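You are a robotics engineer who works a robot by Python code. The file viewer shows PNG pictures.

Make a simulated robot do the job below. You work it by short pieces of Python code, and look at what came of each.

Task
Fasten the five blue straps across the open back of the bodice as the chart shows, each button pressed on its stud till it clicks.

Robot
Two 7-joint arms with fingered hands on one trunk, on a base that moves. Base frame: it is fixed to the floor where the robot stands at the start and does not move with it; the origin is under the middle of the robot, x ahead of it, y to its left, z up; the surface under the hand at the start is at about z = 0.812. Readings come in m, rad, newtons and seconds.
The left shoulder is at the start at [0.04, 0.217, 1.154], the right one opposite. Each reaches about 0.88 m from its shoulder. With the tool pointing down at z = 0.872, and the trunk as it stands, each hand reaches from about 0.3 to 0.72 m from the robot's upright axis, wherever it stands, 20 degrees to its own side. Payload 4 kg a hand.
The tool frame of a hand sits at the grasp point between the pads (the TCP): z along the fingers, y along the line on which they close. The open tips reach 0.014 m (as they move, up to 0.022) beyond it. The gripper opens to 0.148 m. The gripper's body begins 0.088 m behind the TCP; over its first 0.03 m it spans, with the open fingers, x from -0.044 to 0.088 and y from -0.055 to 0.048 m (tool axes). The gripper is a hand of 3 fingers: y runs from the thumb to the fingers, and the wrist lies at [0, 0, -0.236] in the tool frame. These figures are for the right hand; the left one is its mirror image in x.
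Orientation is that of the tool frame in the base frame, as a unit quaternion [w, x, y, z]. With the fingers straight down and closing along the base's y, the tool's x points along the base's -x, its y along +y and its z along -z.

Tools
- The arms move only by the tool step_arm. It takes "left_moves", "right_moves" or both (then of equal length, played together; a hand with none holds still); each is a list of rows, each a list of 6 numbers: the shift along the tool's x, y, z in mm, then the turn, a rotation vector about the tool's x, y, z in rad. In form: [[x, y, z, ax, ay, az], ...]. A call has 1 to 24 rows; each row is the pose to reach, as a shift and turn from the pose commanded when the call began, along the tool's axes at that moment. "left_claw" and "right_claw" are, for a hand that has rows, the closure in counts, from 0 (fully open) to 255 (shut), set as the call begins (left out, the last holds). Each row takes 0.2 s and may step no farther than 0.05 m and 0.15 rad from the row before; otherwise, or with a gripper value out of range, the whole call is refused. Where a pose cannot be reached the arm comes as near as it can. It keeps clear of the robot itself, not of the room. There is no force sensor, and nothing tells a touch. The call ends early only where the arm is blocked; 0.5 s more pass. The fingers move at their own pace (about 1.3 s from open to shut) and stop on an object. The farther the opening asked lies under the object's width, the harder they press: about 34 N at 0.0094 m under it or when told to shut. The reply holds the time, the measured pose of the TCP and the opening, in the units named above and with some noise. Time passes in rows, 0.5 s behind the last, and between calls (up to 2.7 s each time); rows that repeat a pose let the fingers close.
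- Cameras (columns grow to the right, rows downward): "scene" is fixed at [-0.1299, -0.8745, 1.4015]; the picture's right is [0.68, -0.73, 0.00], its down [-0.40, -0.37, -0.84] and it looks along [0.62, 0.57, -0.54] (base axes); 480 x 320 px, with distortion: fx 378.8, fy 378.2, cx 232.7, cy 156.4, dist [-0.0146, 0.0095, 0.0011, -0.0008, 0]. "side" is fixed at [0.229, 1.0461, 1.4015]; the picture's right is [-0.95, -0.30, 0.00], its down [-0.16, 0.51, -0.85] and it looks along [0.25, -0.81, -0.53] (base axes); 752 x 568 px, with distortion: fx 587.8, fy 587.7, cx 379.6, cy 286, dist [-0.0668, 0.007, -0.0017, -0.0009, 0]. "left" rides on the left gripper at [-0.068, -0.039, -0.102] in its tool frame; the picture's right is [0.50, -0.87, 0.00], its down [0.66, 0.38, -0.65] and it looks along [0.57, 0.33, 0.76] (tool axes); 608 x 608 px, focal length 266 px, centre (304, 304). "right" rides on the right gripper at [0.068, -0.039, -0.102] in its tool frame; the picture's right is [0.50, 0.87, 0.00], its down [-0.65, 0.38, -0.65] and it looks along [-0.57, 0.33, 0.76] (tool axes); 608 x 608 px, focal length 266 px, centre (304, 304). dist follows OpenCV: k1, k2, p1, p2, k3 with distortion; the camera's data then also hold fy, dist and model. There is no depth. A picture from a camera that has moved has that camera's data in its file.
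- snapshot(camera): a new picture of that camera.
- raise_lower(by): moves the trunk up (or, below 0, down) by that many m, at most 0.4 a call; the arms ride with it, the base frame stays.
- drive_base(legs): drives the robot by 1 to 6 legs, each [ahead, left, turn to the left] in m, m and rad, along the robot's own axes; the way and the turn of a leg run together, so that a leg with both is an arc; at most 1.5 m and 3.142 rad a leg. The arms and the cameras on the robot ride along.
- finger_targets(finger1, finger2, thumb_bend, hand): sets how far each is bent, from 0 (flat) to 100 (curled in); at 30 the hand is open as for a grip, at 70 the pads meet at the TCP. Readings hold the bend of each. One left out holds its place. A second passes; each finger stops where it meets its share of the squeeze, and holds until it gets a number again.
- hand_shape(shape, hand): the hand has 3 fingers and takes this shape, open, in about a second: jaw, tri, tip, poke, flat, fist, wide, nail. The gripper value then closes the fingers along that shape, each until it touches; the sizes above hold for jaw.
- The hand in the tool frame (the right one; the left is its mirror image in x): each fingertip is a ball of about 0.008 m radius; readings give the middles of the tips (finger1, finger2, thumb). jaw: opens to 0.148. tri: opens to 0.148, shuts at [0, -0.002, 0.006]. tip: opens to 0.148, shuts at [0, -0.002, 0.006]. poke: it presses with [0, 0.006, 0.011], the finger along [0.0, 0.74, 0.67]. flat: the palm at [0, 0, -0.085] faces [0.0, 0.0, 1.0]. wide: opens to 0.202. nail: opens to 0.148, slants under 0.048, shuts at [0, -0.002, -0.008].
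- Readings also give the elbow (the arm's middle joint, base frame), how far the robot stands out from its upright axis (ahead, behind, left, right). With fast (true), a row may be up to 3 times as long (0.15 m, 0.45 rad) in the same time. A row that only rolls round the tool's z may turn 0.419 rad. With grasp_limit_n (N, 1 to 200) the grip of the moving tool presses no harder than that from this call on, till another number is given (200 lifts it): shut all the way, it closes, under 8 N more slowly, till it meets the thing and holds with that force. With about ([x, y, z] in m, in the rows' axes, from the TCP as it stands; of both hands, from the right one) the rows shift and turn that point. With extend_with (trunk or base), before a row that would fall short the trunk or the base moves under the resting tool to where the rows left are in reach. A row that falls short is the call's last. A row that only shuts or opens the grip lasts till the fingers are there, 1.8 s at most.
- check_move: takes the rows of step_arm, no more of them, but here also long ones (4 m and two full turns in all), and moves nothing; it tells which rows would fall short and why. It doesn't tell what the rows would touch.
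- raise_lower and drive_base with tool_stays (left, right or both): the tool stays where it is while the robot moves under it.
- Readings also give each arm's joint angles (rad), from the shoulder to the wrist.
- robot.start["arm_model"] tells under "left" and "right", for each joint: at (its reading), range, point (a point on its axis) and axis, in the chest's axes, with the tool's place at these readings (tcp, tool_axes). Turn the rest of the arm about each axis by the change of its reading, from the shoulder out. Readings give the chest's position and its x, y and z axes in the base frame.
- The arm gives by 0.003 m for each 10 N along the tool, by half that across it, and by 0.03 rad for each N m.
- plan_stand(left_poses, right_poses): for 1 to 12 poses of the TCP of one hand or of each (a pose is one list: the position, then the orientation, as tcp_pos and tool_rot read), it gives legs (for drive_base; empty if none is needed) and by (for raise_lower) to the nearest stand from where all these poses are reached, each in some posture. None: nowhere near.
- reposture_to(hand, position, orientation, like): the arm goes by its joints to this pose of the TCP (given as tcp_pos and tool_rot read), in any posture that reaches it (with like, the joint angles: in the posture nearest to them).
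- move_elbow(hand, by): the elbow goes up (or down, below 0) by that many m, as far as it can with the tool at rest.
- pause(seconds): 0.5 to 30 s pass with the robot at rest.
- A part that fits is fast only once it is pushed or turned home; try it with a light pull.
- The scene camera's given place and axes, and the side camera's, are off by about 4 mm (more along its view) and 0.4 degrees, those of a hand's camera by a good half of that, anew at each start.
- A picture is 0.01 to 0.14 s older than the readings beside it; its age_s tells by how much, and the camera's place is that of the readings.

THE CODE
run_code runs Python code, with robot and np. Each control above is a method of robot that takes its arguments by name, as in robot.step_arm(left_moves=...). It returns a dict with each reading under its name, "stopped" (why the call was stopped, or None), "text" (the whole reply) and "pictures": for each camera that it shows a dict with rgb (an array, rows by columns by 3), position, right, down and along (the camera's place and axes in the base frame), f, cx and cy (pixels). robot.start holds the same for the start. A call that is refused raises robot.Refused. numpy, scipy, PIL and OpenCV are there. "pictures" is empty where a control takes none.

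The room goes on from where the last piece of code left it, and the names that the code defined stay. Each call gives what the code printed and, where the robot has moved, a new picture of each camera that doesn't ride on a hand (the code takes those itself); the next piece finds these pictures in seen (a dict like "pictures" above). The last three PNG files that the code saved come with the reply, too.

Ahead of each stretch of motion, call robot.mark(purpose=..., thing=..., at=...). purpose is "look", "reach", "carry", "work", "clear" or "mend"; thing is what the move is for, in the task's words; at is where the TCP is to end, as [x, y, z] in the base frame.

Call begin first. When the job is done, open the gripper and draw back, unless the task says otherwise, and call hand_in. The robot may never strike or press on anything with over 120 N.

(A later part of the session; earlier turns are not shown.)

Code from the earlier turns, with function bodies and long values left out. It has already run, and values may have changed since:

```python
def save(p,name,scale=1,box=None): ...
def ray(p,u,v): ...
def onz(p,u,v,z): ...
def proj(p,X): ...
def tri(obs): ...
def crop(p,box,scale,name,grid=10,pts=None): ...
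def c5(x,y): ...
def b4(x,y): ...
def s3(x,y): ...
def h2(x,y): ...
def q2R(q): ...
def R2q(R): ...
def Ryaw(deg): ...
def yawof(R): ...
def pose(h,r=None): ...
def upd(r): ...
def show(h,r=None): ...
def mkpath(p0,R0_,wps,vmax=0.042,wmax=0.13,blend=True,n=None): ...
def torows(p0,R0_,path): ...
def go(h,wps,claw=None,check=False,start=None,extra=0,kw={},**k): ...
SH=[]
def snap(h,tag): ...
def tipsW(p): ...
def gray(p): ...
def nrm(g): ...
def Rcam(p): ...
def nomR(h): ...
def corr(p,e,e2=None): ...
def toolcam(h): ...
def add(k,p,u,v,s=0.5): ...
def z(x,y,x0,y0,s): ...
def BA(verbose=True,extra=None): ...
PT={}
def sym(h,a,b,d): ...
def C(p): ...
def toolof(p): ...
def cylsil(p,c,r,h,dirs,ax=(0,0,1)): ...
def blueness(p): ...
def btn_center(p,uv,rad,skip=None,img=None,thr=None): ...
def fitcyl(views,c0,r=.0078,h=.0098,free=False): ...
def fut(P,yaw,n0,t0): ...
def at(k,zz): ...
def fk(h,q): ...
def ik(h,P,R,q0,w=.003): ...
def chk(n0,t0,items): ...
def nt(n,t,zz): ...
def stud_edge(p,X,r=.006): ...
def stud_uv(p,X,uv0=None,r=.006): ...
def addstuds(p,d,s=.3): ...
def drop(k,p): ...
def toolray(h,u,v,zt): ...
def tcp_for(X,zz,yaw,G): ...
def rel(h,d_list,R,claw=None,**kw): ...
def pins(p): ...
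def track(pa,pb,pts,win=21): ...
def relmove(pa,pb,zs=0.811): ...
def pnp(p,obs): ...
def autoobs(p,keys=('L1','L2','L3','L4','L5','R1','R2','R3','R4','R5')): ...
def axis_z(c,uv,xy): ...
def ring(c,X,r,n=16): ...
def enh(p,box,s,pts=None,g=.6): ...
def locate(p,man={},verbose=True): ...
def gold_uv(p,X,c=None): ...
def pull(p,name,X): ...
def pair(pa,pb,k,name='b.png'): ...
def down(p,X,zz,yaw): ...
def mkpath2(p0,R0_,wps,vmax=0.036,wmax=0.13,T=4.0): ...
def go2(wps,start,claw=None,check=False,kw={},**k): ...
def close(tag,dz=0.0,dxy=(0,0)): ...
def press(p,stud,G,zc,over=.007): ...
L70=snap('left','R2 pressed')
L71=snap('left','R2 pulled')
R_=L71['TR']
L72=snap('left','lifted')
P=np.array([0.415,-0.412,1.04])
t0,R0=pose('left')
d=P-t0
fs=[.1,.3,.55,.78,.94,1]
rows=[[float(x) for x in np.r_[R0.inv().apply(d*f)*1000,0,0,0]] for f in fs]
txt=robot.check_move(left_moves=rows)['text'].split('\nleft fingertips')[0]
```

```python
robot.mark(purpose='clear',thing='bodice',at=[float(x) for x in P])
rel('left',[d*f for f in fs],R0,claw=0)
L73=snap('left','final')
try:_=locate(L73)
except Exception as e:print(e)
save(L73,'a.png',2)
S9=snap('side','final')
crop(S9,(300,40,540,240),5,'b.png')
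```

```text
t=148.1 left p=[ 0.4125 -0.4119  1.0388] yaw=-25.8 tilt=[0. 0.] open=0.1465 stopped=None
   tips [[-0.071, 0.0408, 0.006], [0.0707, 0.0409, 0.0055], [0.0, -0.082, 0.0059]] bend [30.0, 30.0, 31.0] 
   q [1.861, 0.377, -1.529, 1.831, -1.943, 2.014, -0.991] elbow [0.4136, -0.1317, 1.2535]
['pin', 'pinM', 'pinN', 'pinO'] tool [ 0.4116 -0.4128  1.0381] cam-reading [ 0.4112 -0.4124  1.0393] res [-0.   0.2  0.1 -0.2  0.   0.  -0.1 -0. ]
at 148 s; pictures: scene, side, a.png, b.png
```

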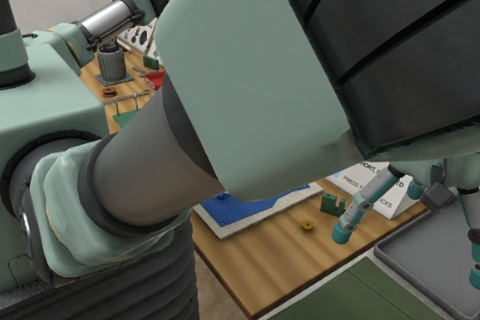

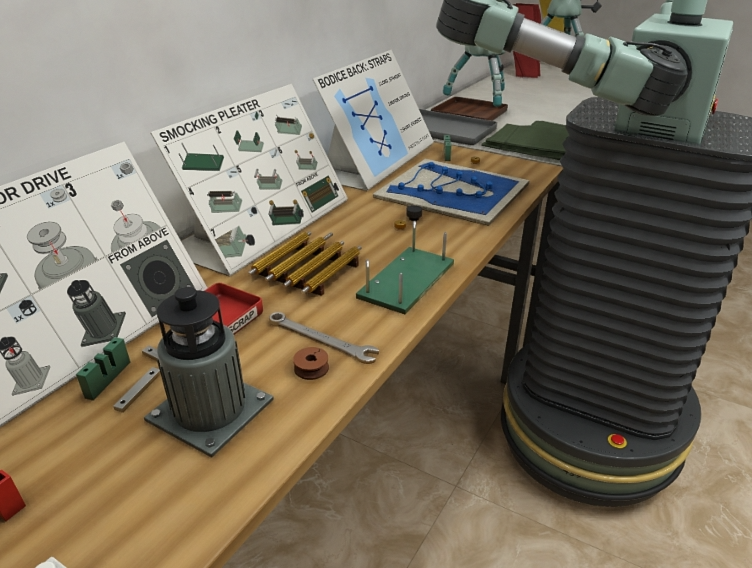

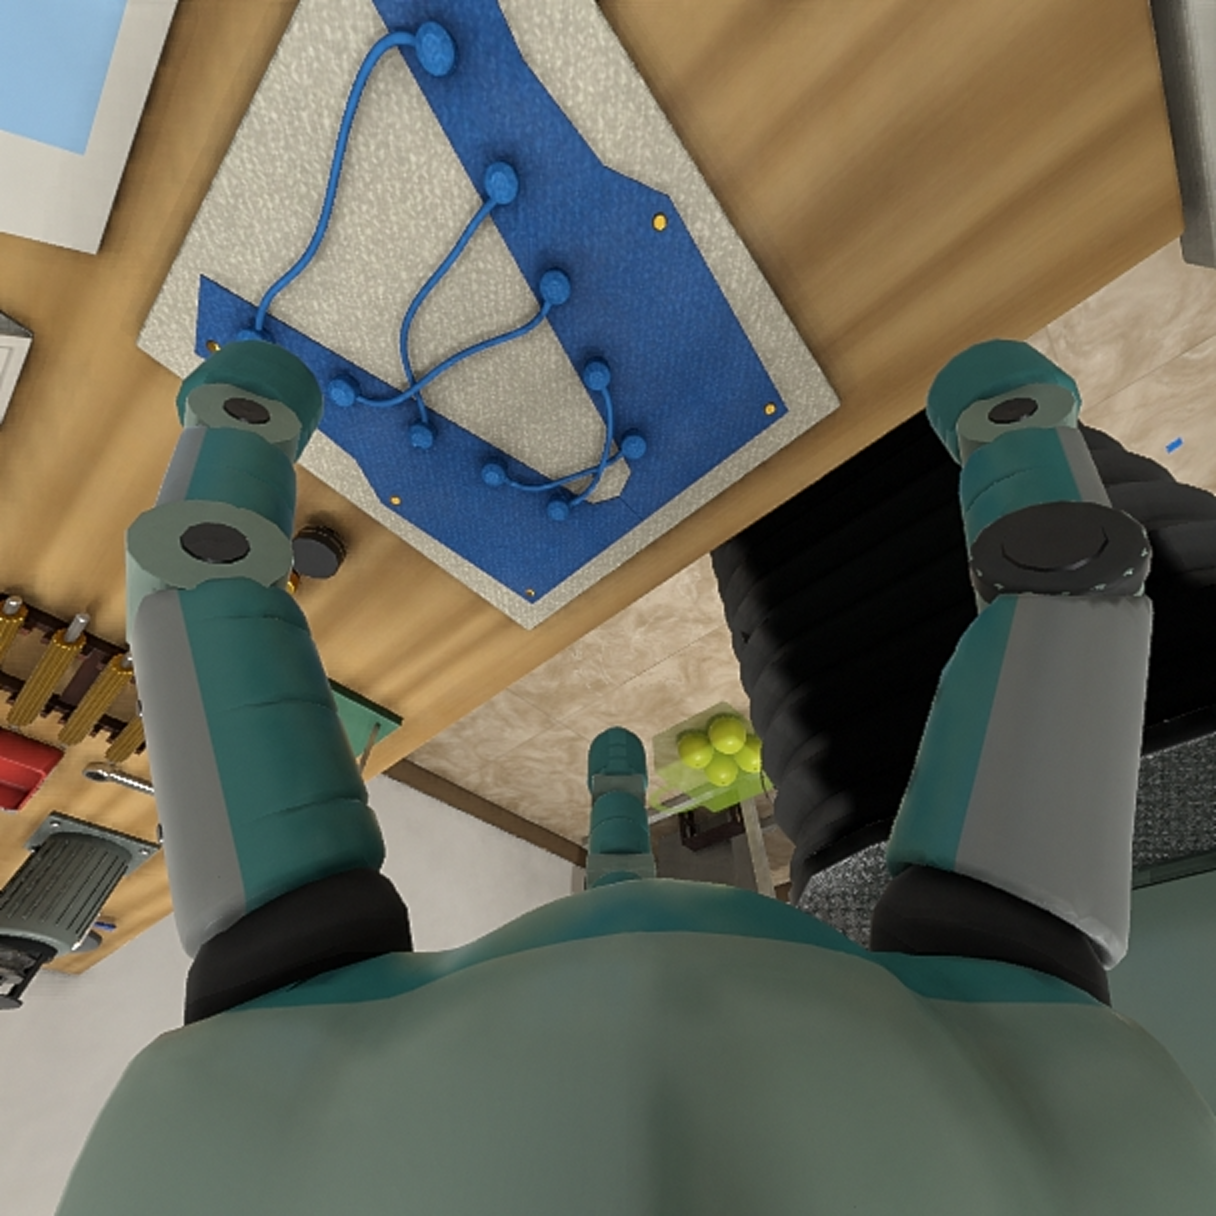

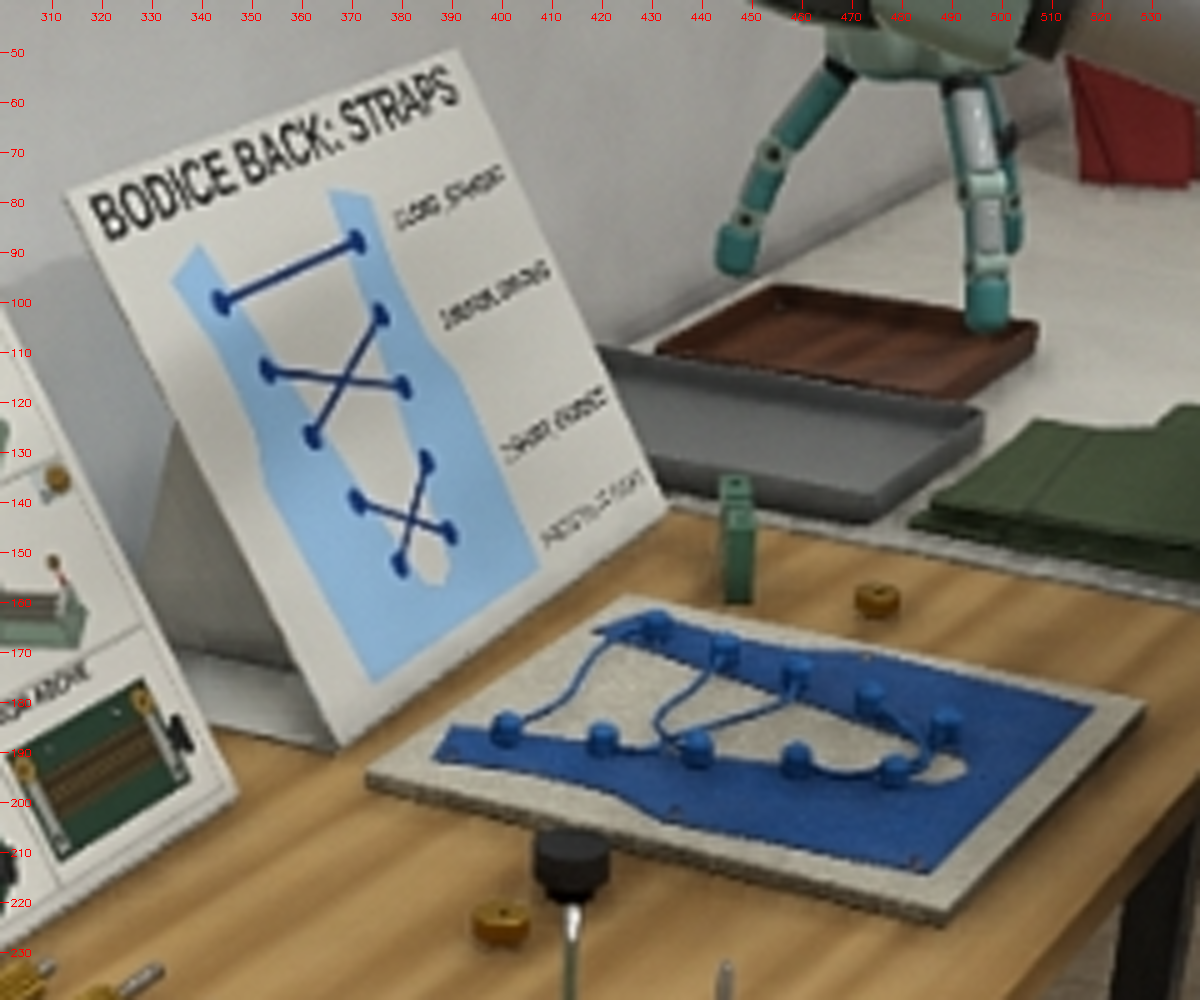

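```python
from PIL import Image, ImageDraw
keys=['L1','L2','L3','L4','L5','R1','R2','R3','R4','R5']
def tile(p,k,half=16,s=7):
    u,v=proj(p['c'],PT[k]+[0,0,.0143])
    if not(0<u<608 and 0<v<608): return Image.new('RGB',(2*half*s,2*half*s))
    x0,y0=int(round(u))-half,int(round(v))-half
    im=Image.fromarray(p['rgb']).crop((x0,y0,x0+2*half,y0+2*half)).resize((2*half*s,2*half*s),Image.BICUBIC)
    dr=ImageDraw.Draw(im)
    for dz,col in((.0143,'red'),(0,'yellow')):
        a,b=proj(p['c'],PT[k]+[0,0,dz]);a=(a-x0+.5)*s;b=(b-y0+.5)*s
        dr.line([a-4,b,a+4,b],fill=col);dr.line([a,b-4,a,b+4],fill=col)
    dr.text((3,3),k,fill='red')
    return im
rowsim=[]
for p,h,s in((L73,16,7),(L72,28,4)):
    for ks in(keys[:5],keys[5:]):
        rowsim.append(np.hstack([np.array(tile(p,k,h,s)) for k in ks]))
Image.fromarray(np.vstack(rowsim)).save('a.png')
crop(L73,(560,195,608,245),14,'b.png')
```

```text
at 148 s; pictures: a.png, b.png
```

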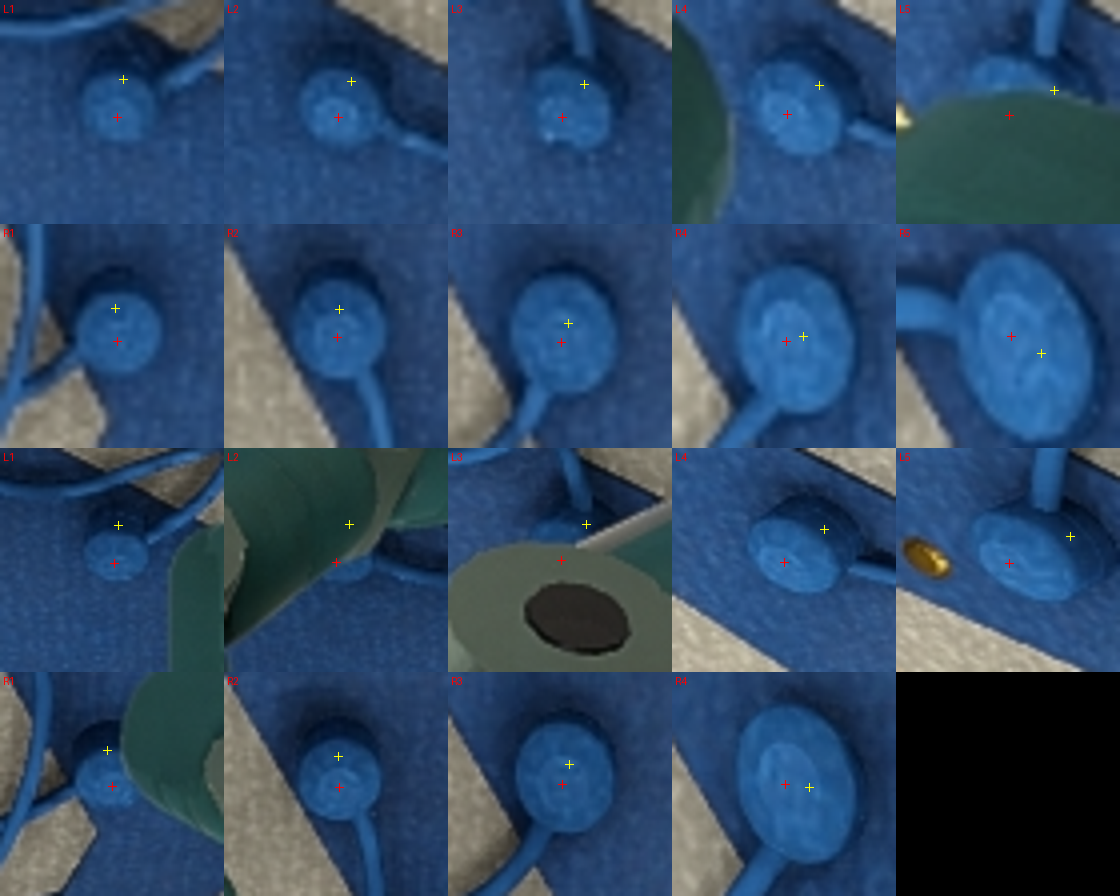

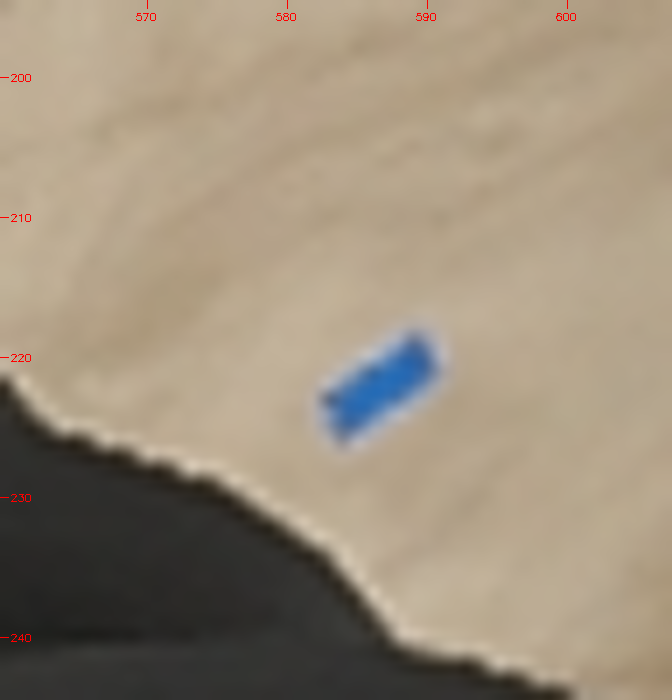

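```python
ims=[np.array(tile(p,k,26,6)) for p,k in((L70,'L3'),(L71,'L3'),(L73,'L3'))]
ims2=[np.array(tile(p,k,26,6)) for p,k in((L70,'L4'),(L71,'L4'),(L73,'L4'))]
Image.fromarray(np.vstack([np.hstack(ims),np.hstack(ims2)])).save('a.png')
c=L73['c'];dv=c['along']+c['right']*(586.6-304)/266+c['down']*(222-304)/266
X=c['position']+dv*(-c['position'][2]/dv[2]);print('floor mark',X)
cands=[('start '+k,dict(v)) for k,v in robot.start['pictures'].items()]+[(f"{i} {p['hand']} {p['tag']}",p) for i,p in enumerate(SH)]
tl=[]
for nm,p in cands:
    dd=X-np.array(p['position']);z=dd@np.array(p['along'])
    if z<=0: continue
    u=p['cx']+p['f']*(dd@np.array(p['right']))/z;v=p['cy']+p['f']*(dd@np.array(p['down']))/z
    H,W=p['rgb'].shape[:2]
    if 0<u<W and 0<v<H:
        im=Image.fromarray(p['rgb']).crop((int(u)-30,int(v)-30,int(u)+30,int(v)+30)).resize((180,180),Image.BICUBIC)
        ImageDraw.Draw(im).text((2,2),nm,fill='red');tl.append(np.array(im))
print(len(tl))
tl=tl[:24]
while len(tl)%6:tl.append(np.zeros((180,180,3),np.uint8))
Image.fromarray(np.vstack([np.hstack(tl[i:i+6]) for i in range(0,len(tl),6)])).save('b.png')
```

```text
floor mark [-0.8658 -0.7704  0.    ]
46
at 148 s; pictures: a.png, b.png
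```

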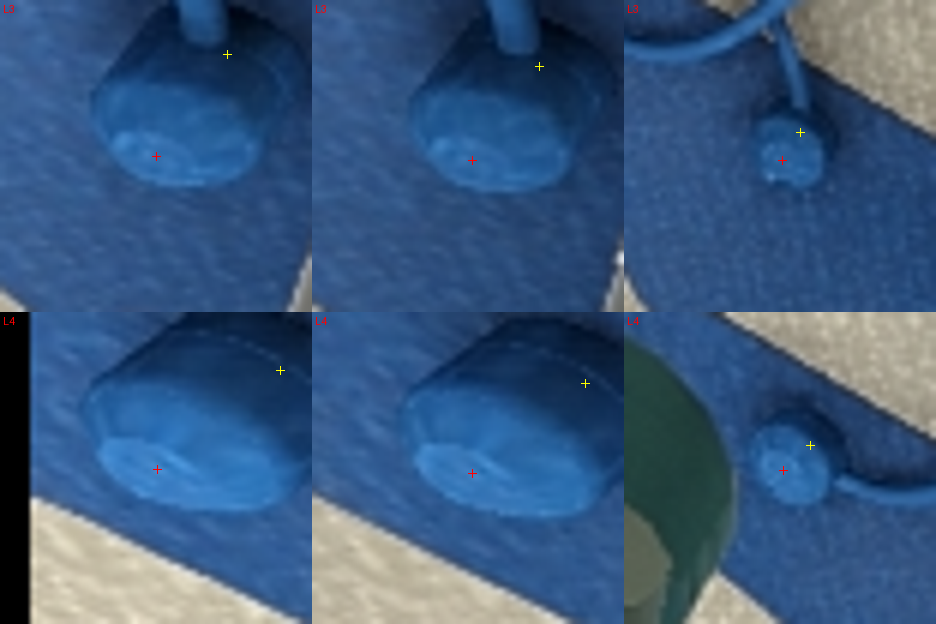

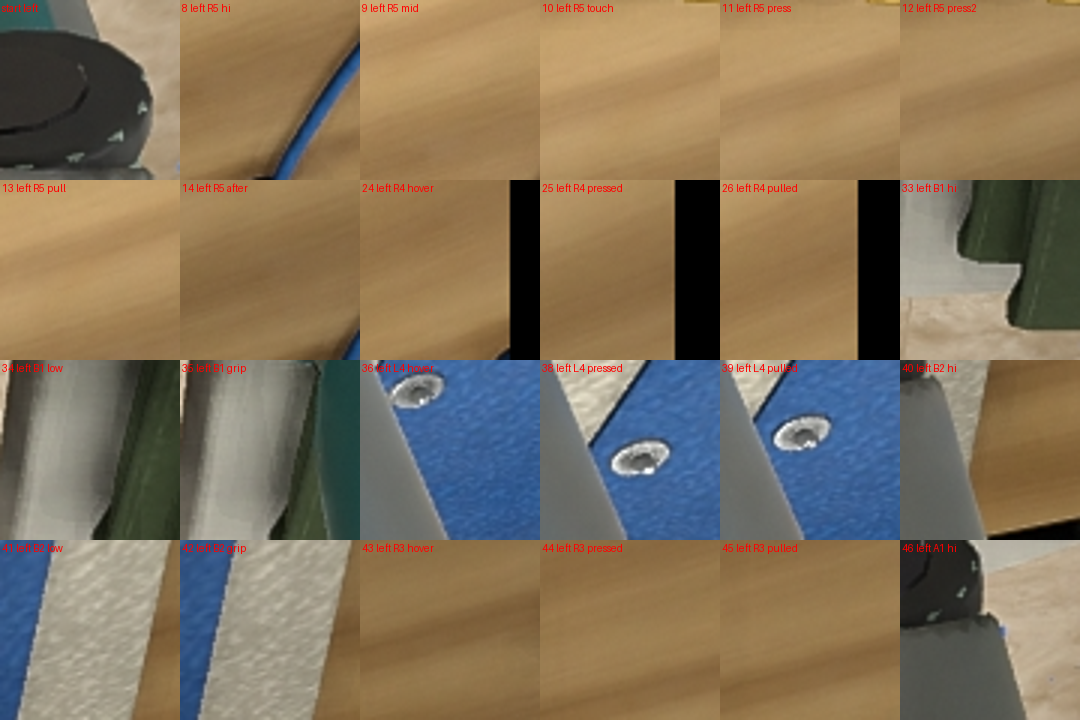

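Request:
hand_in()

```text
Handed in.
```

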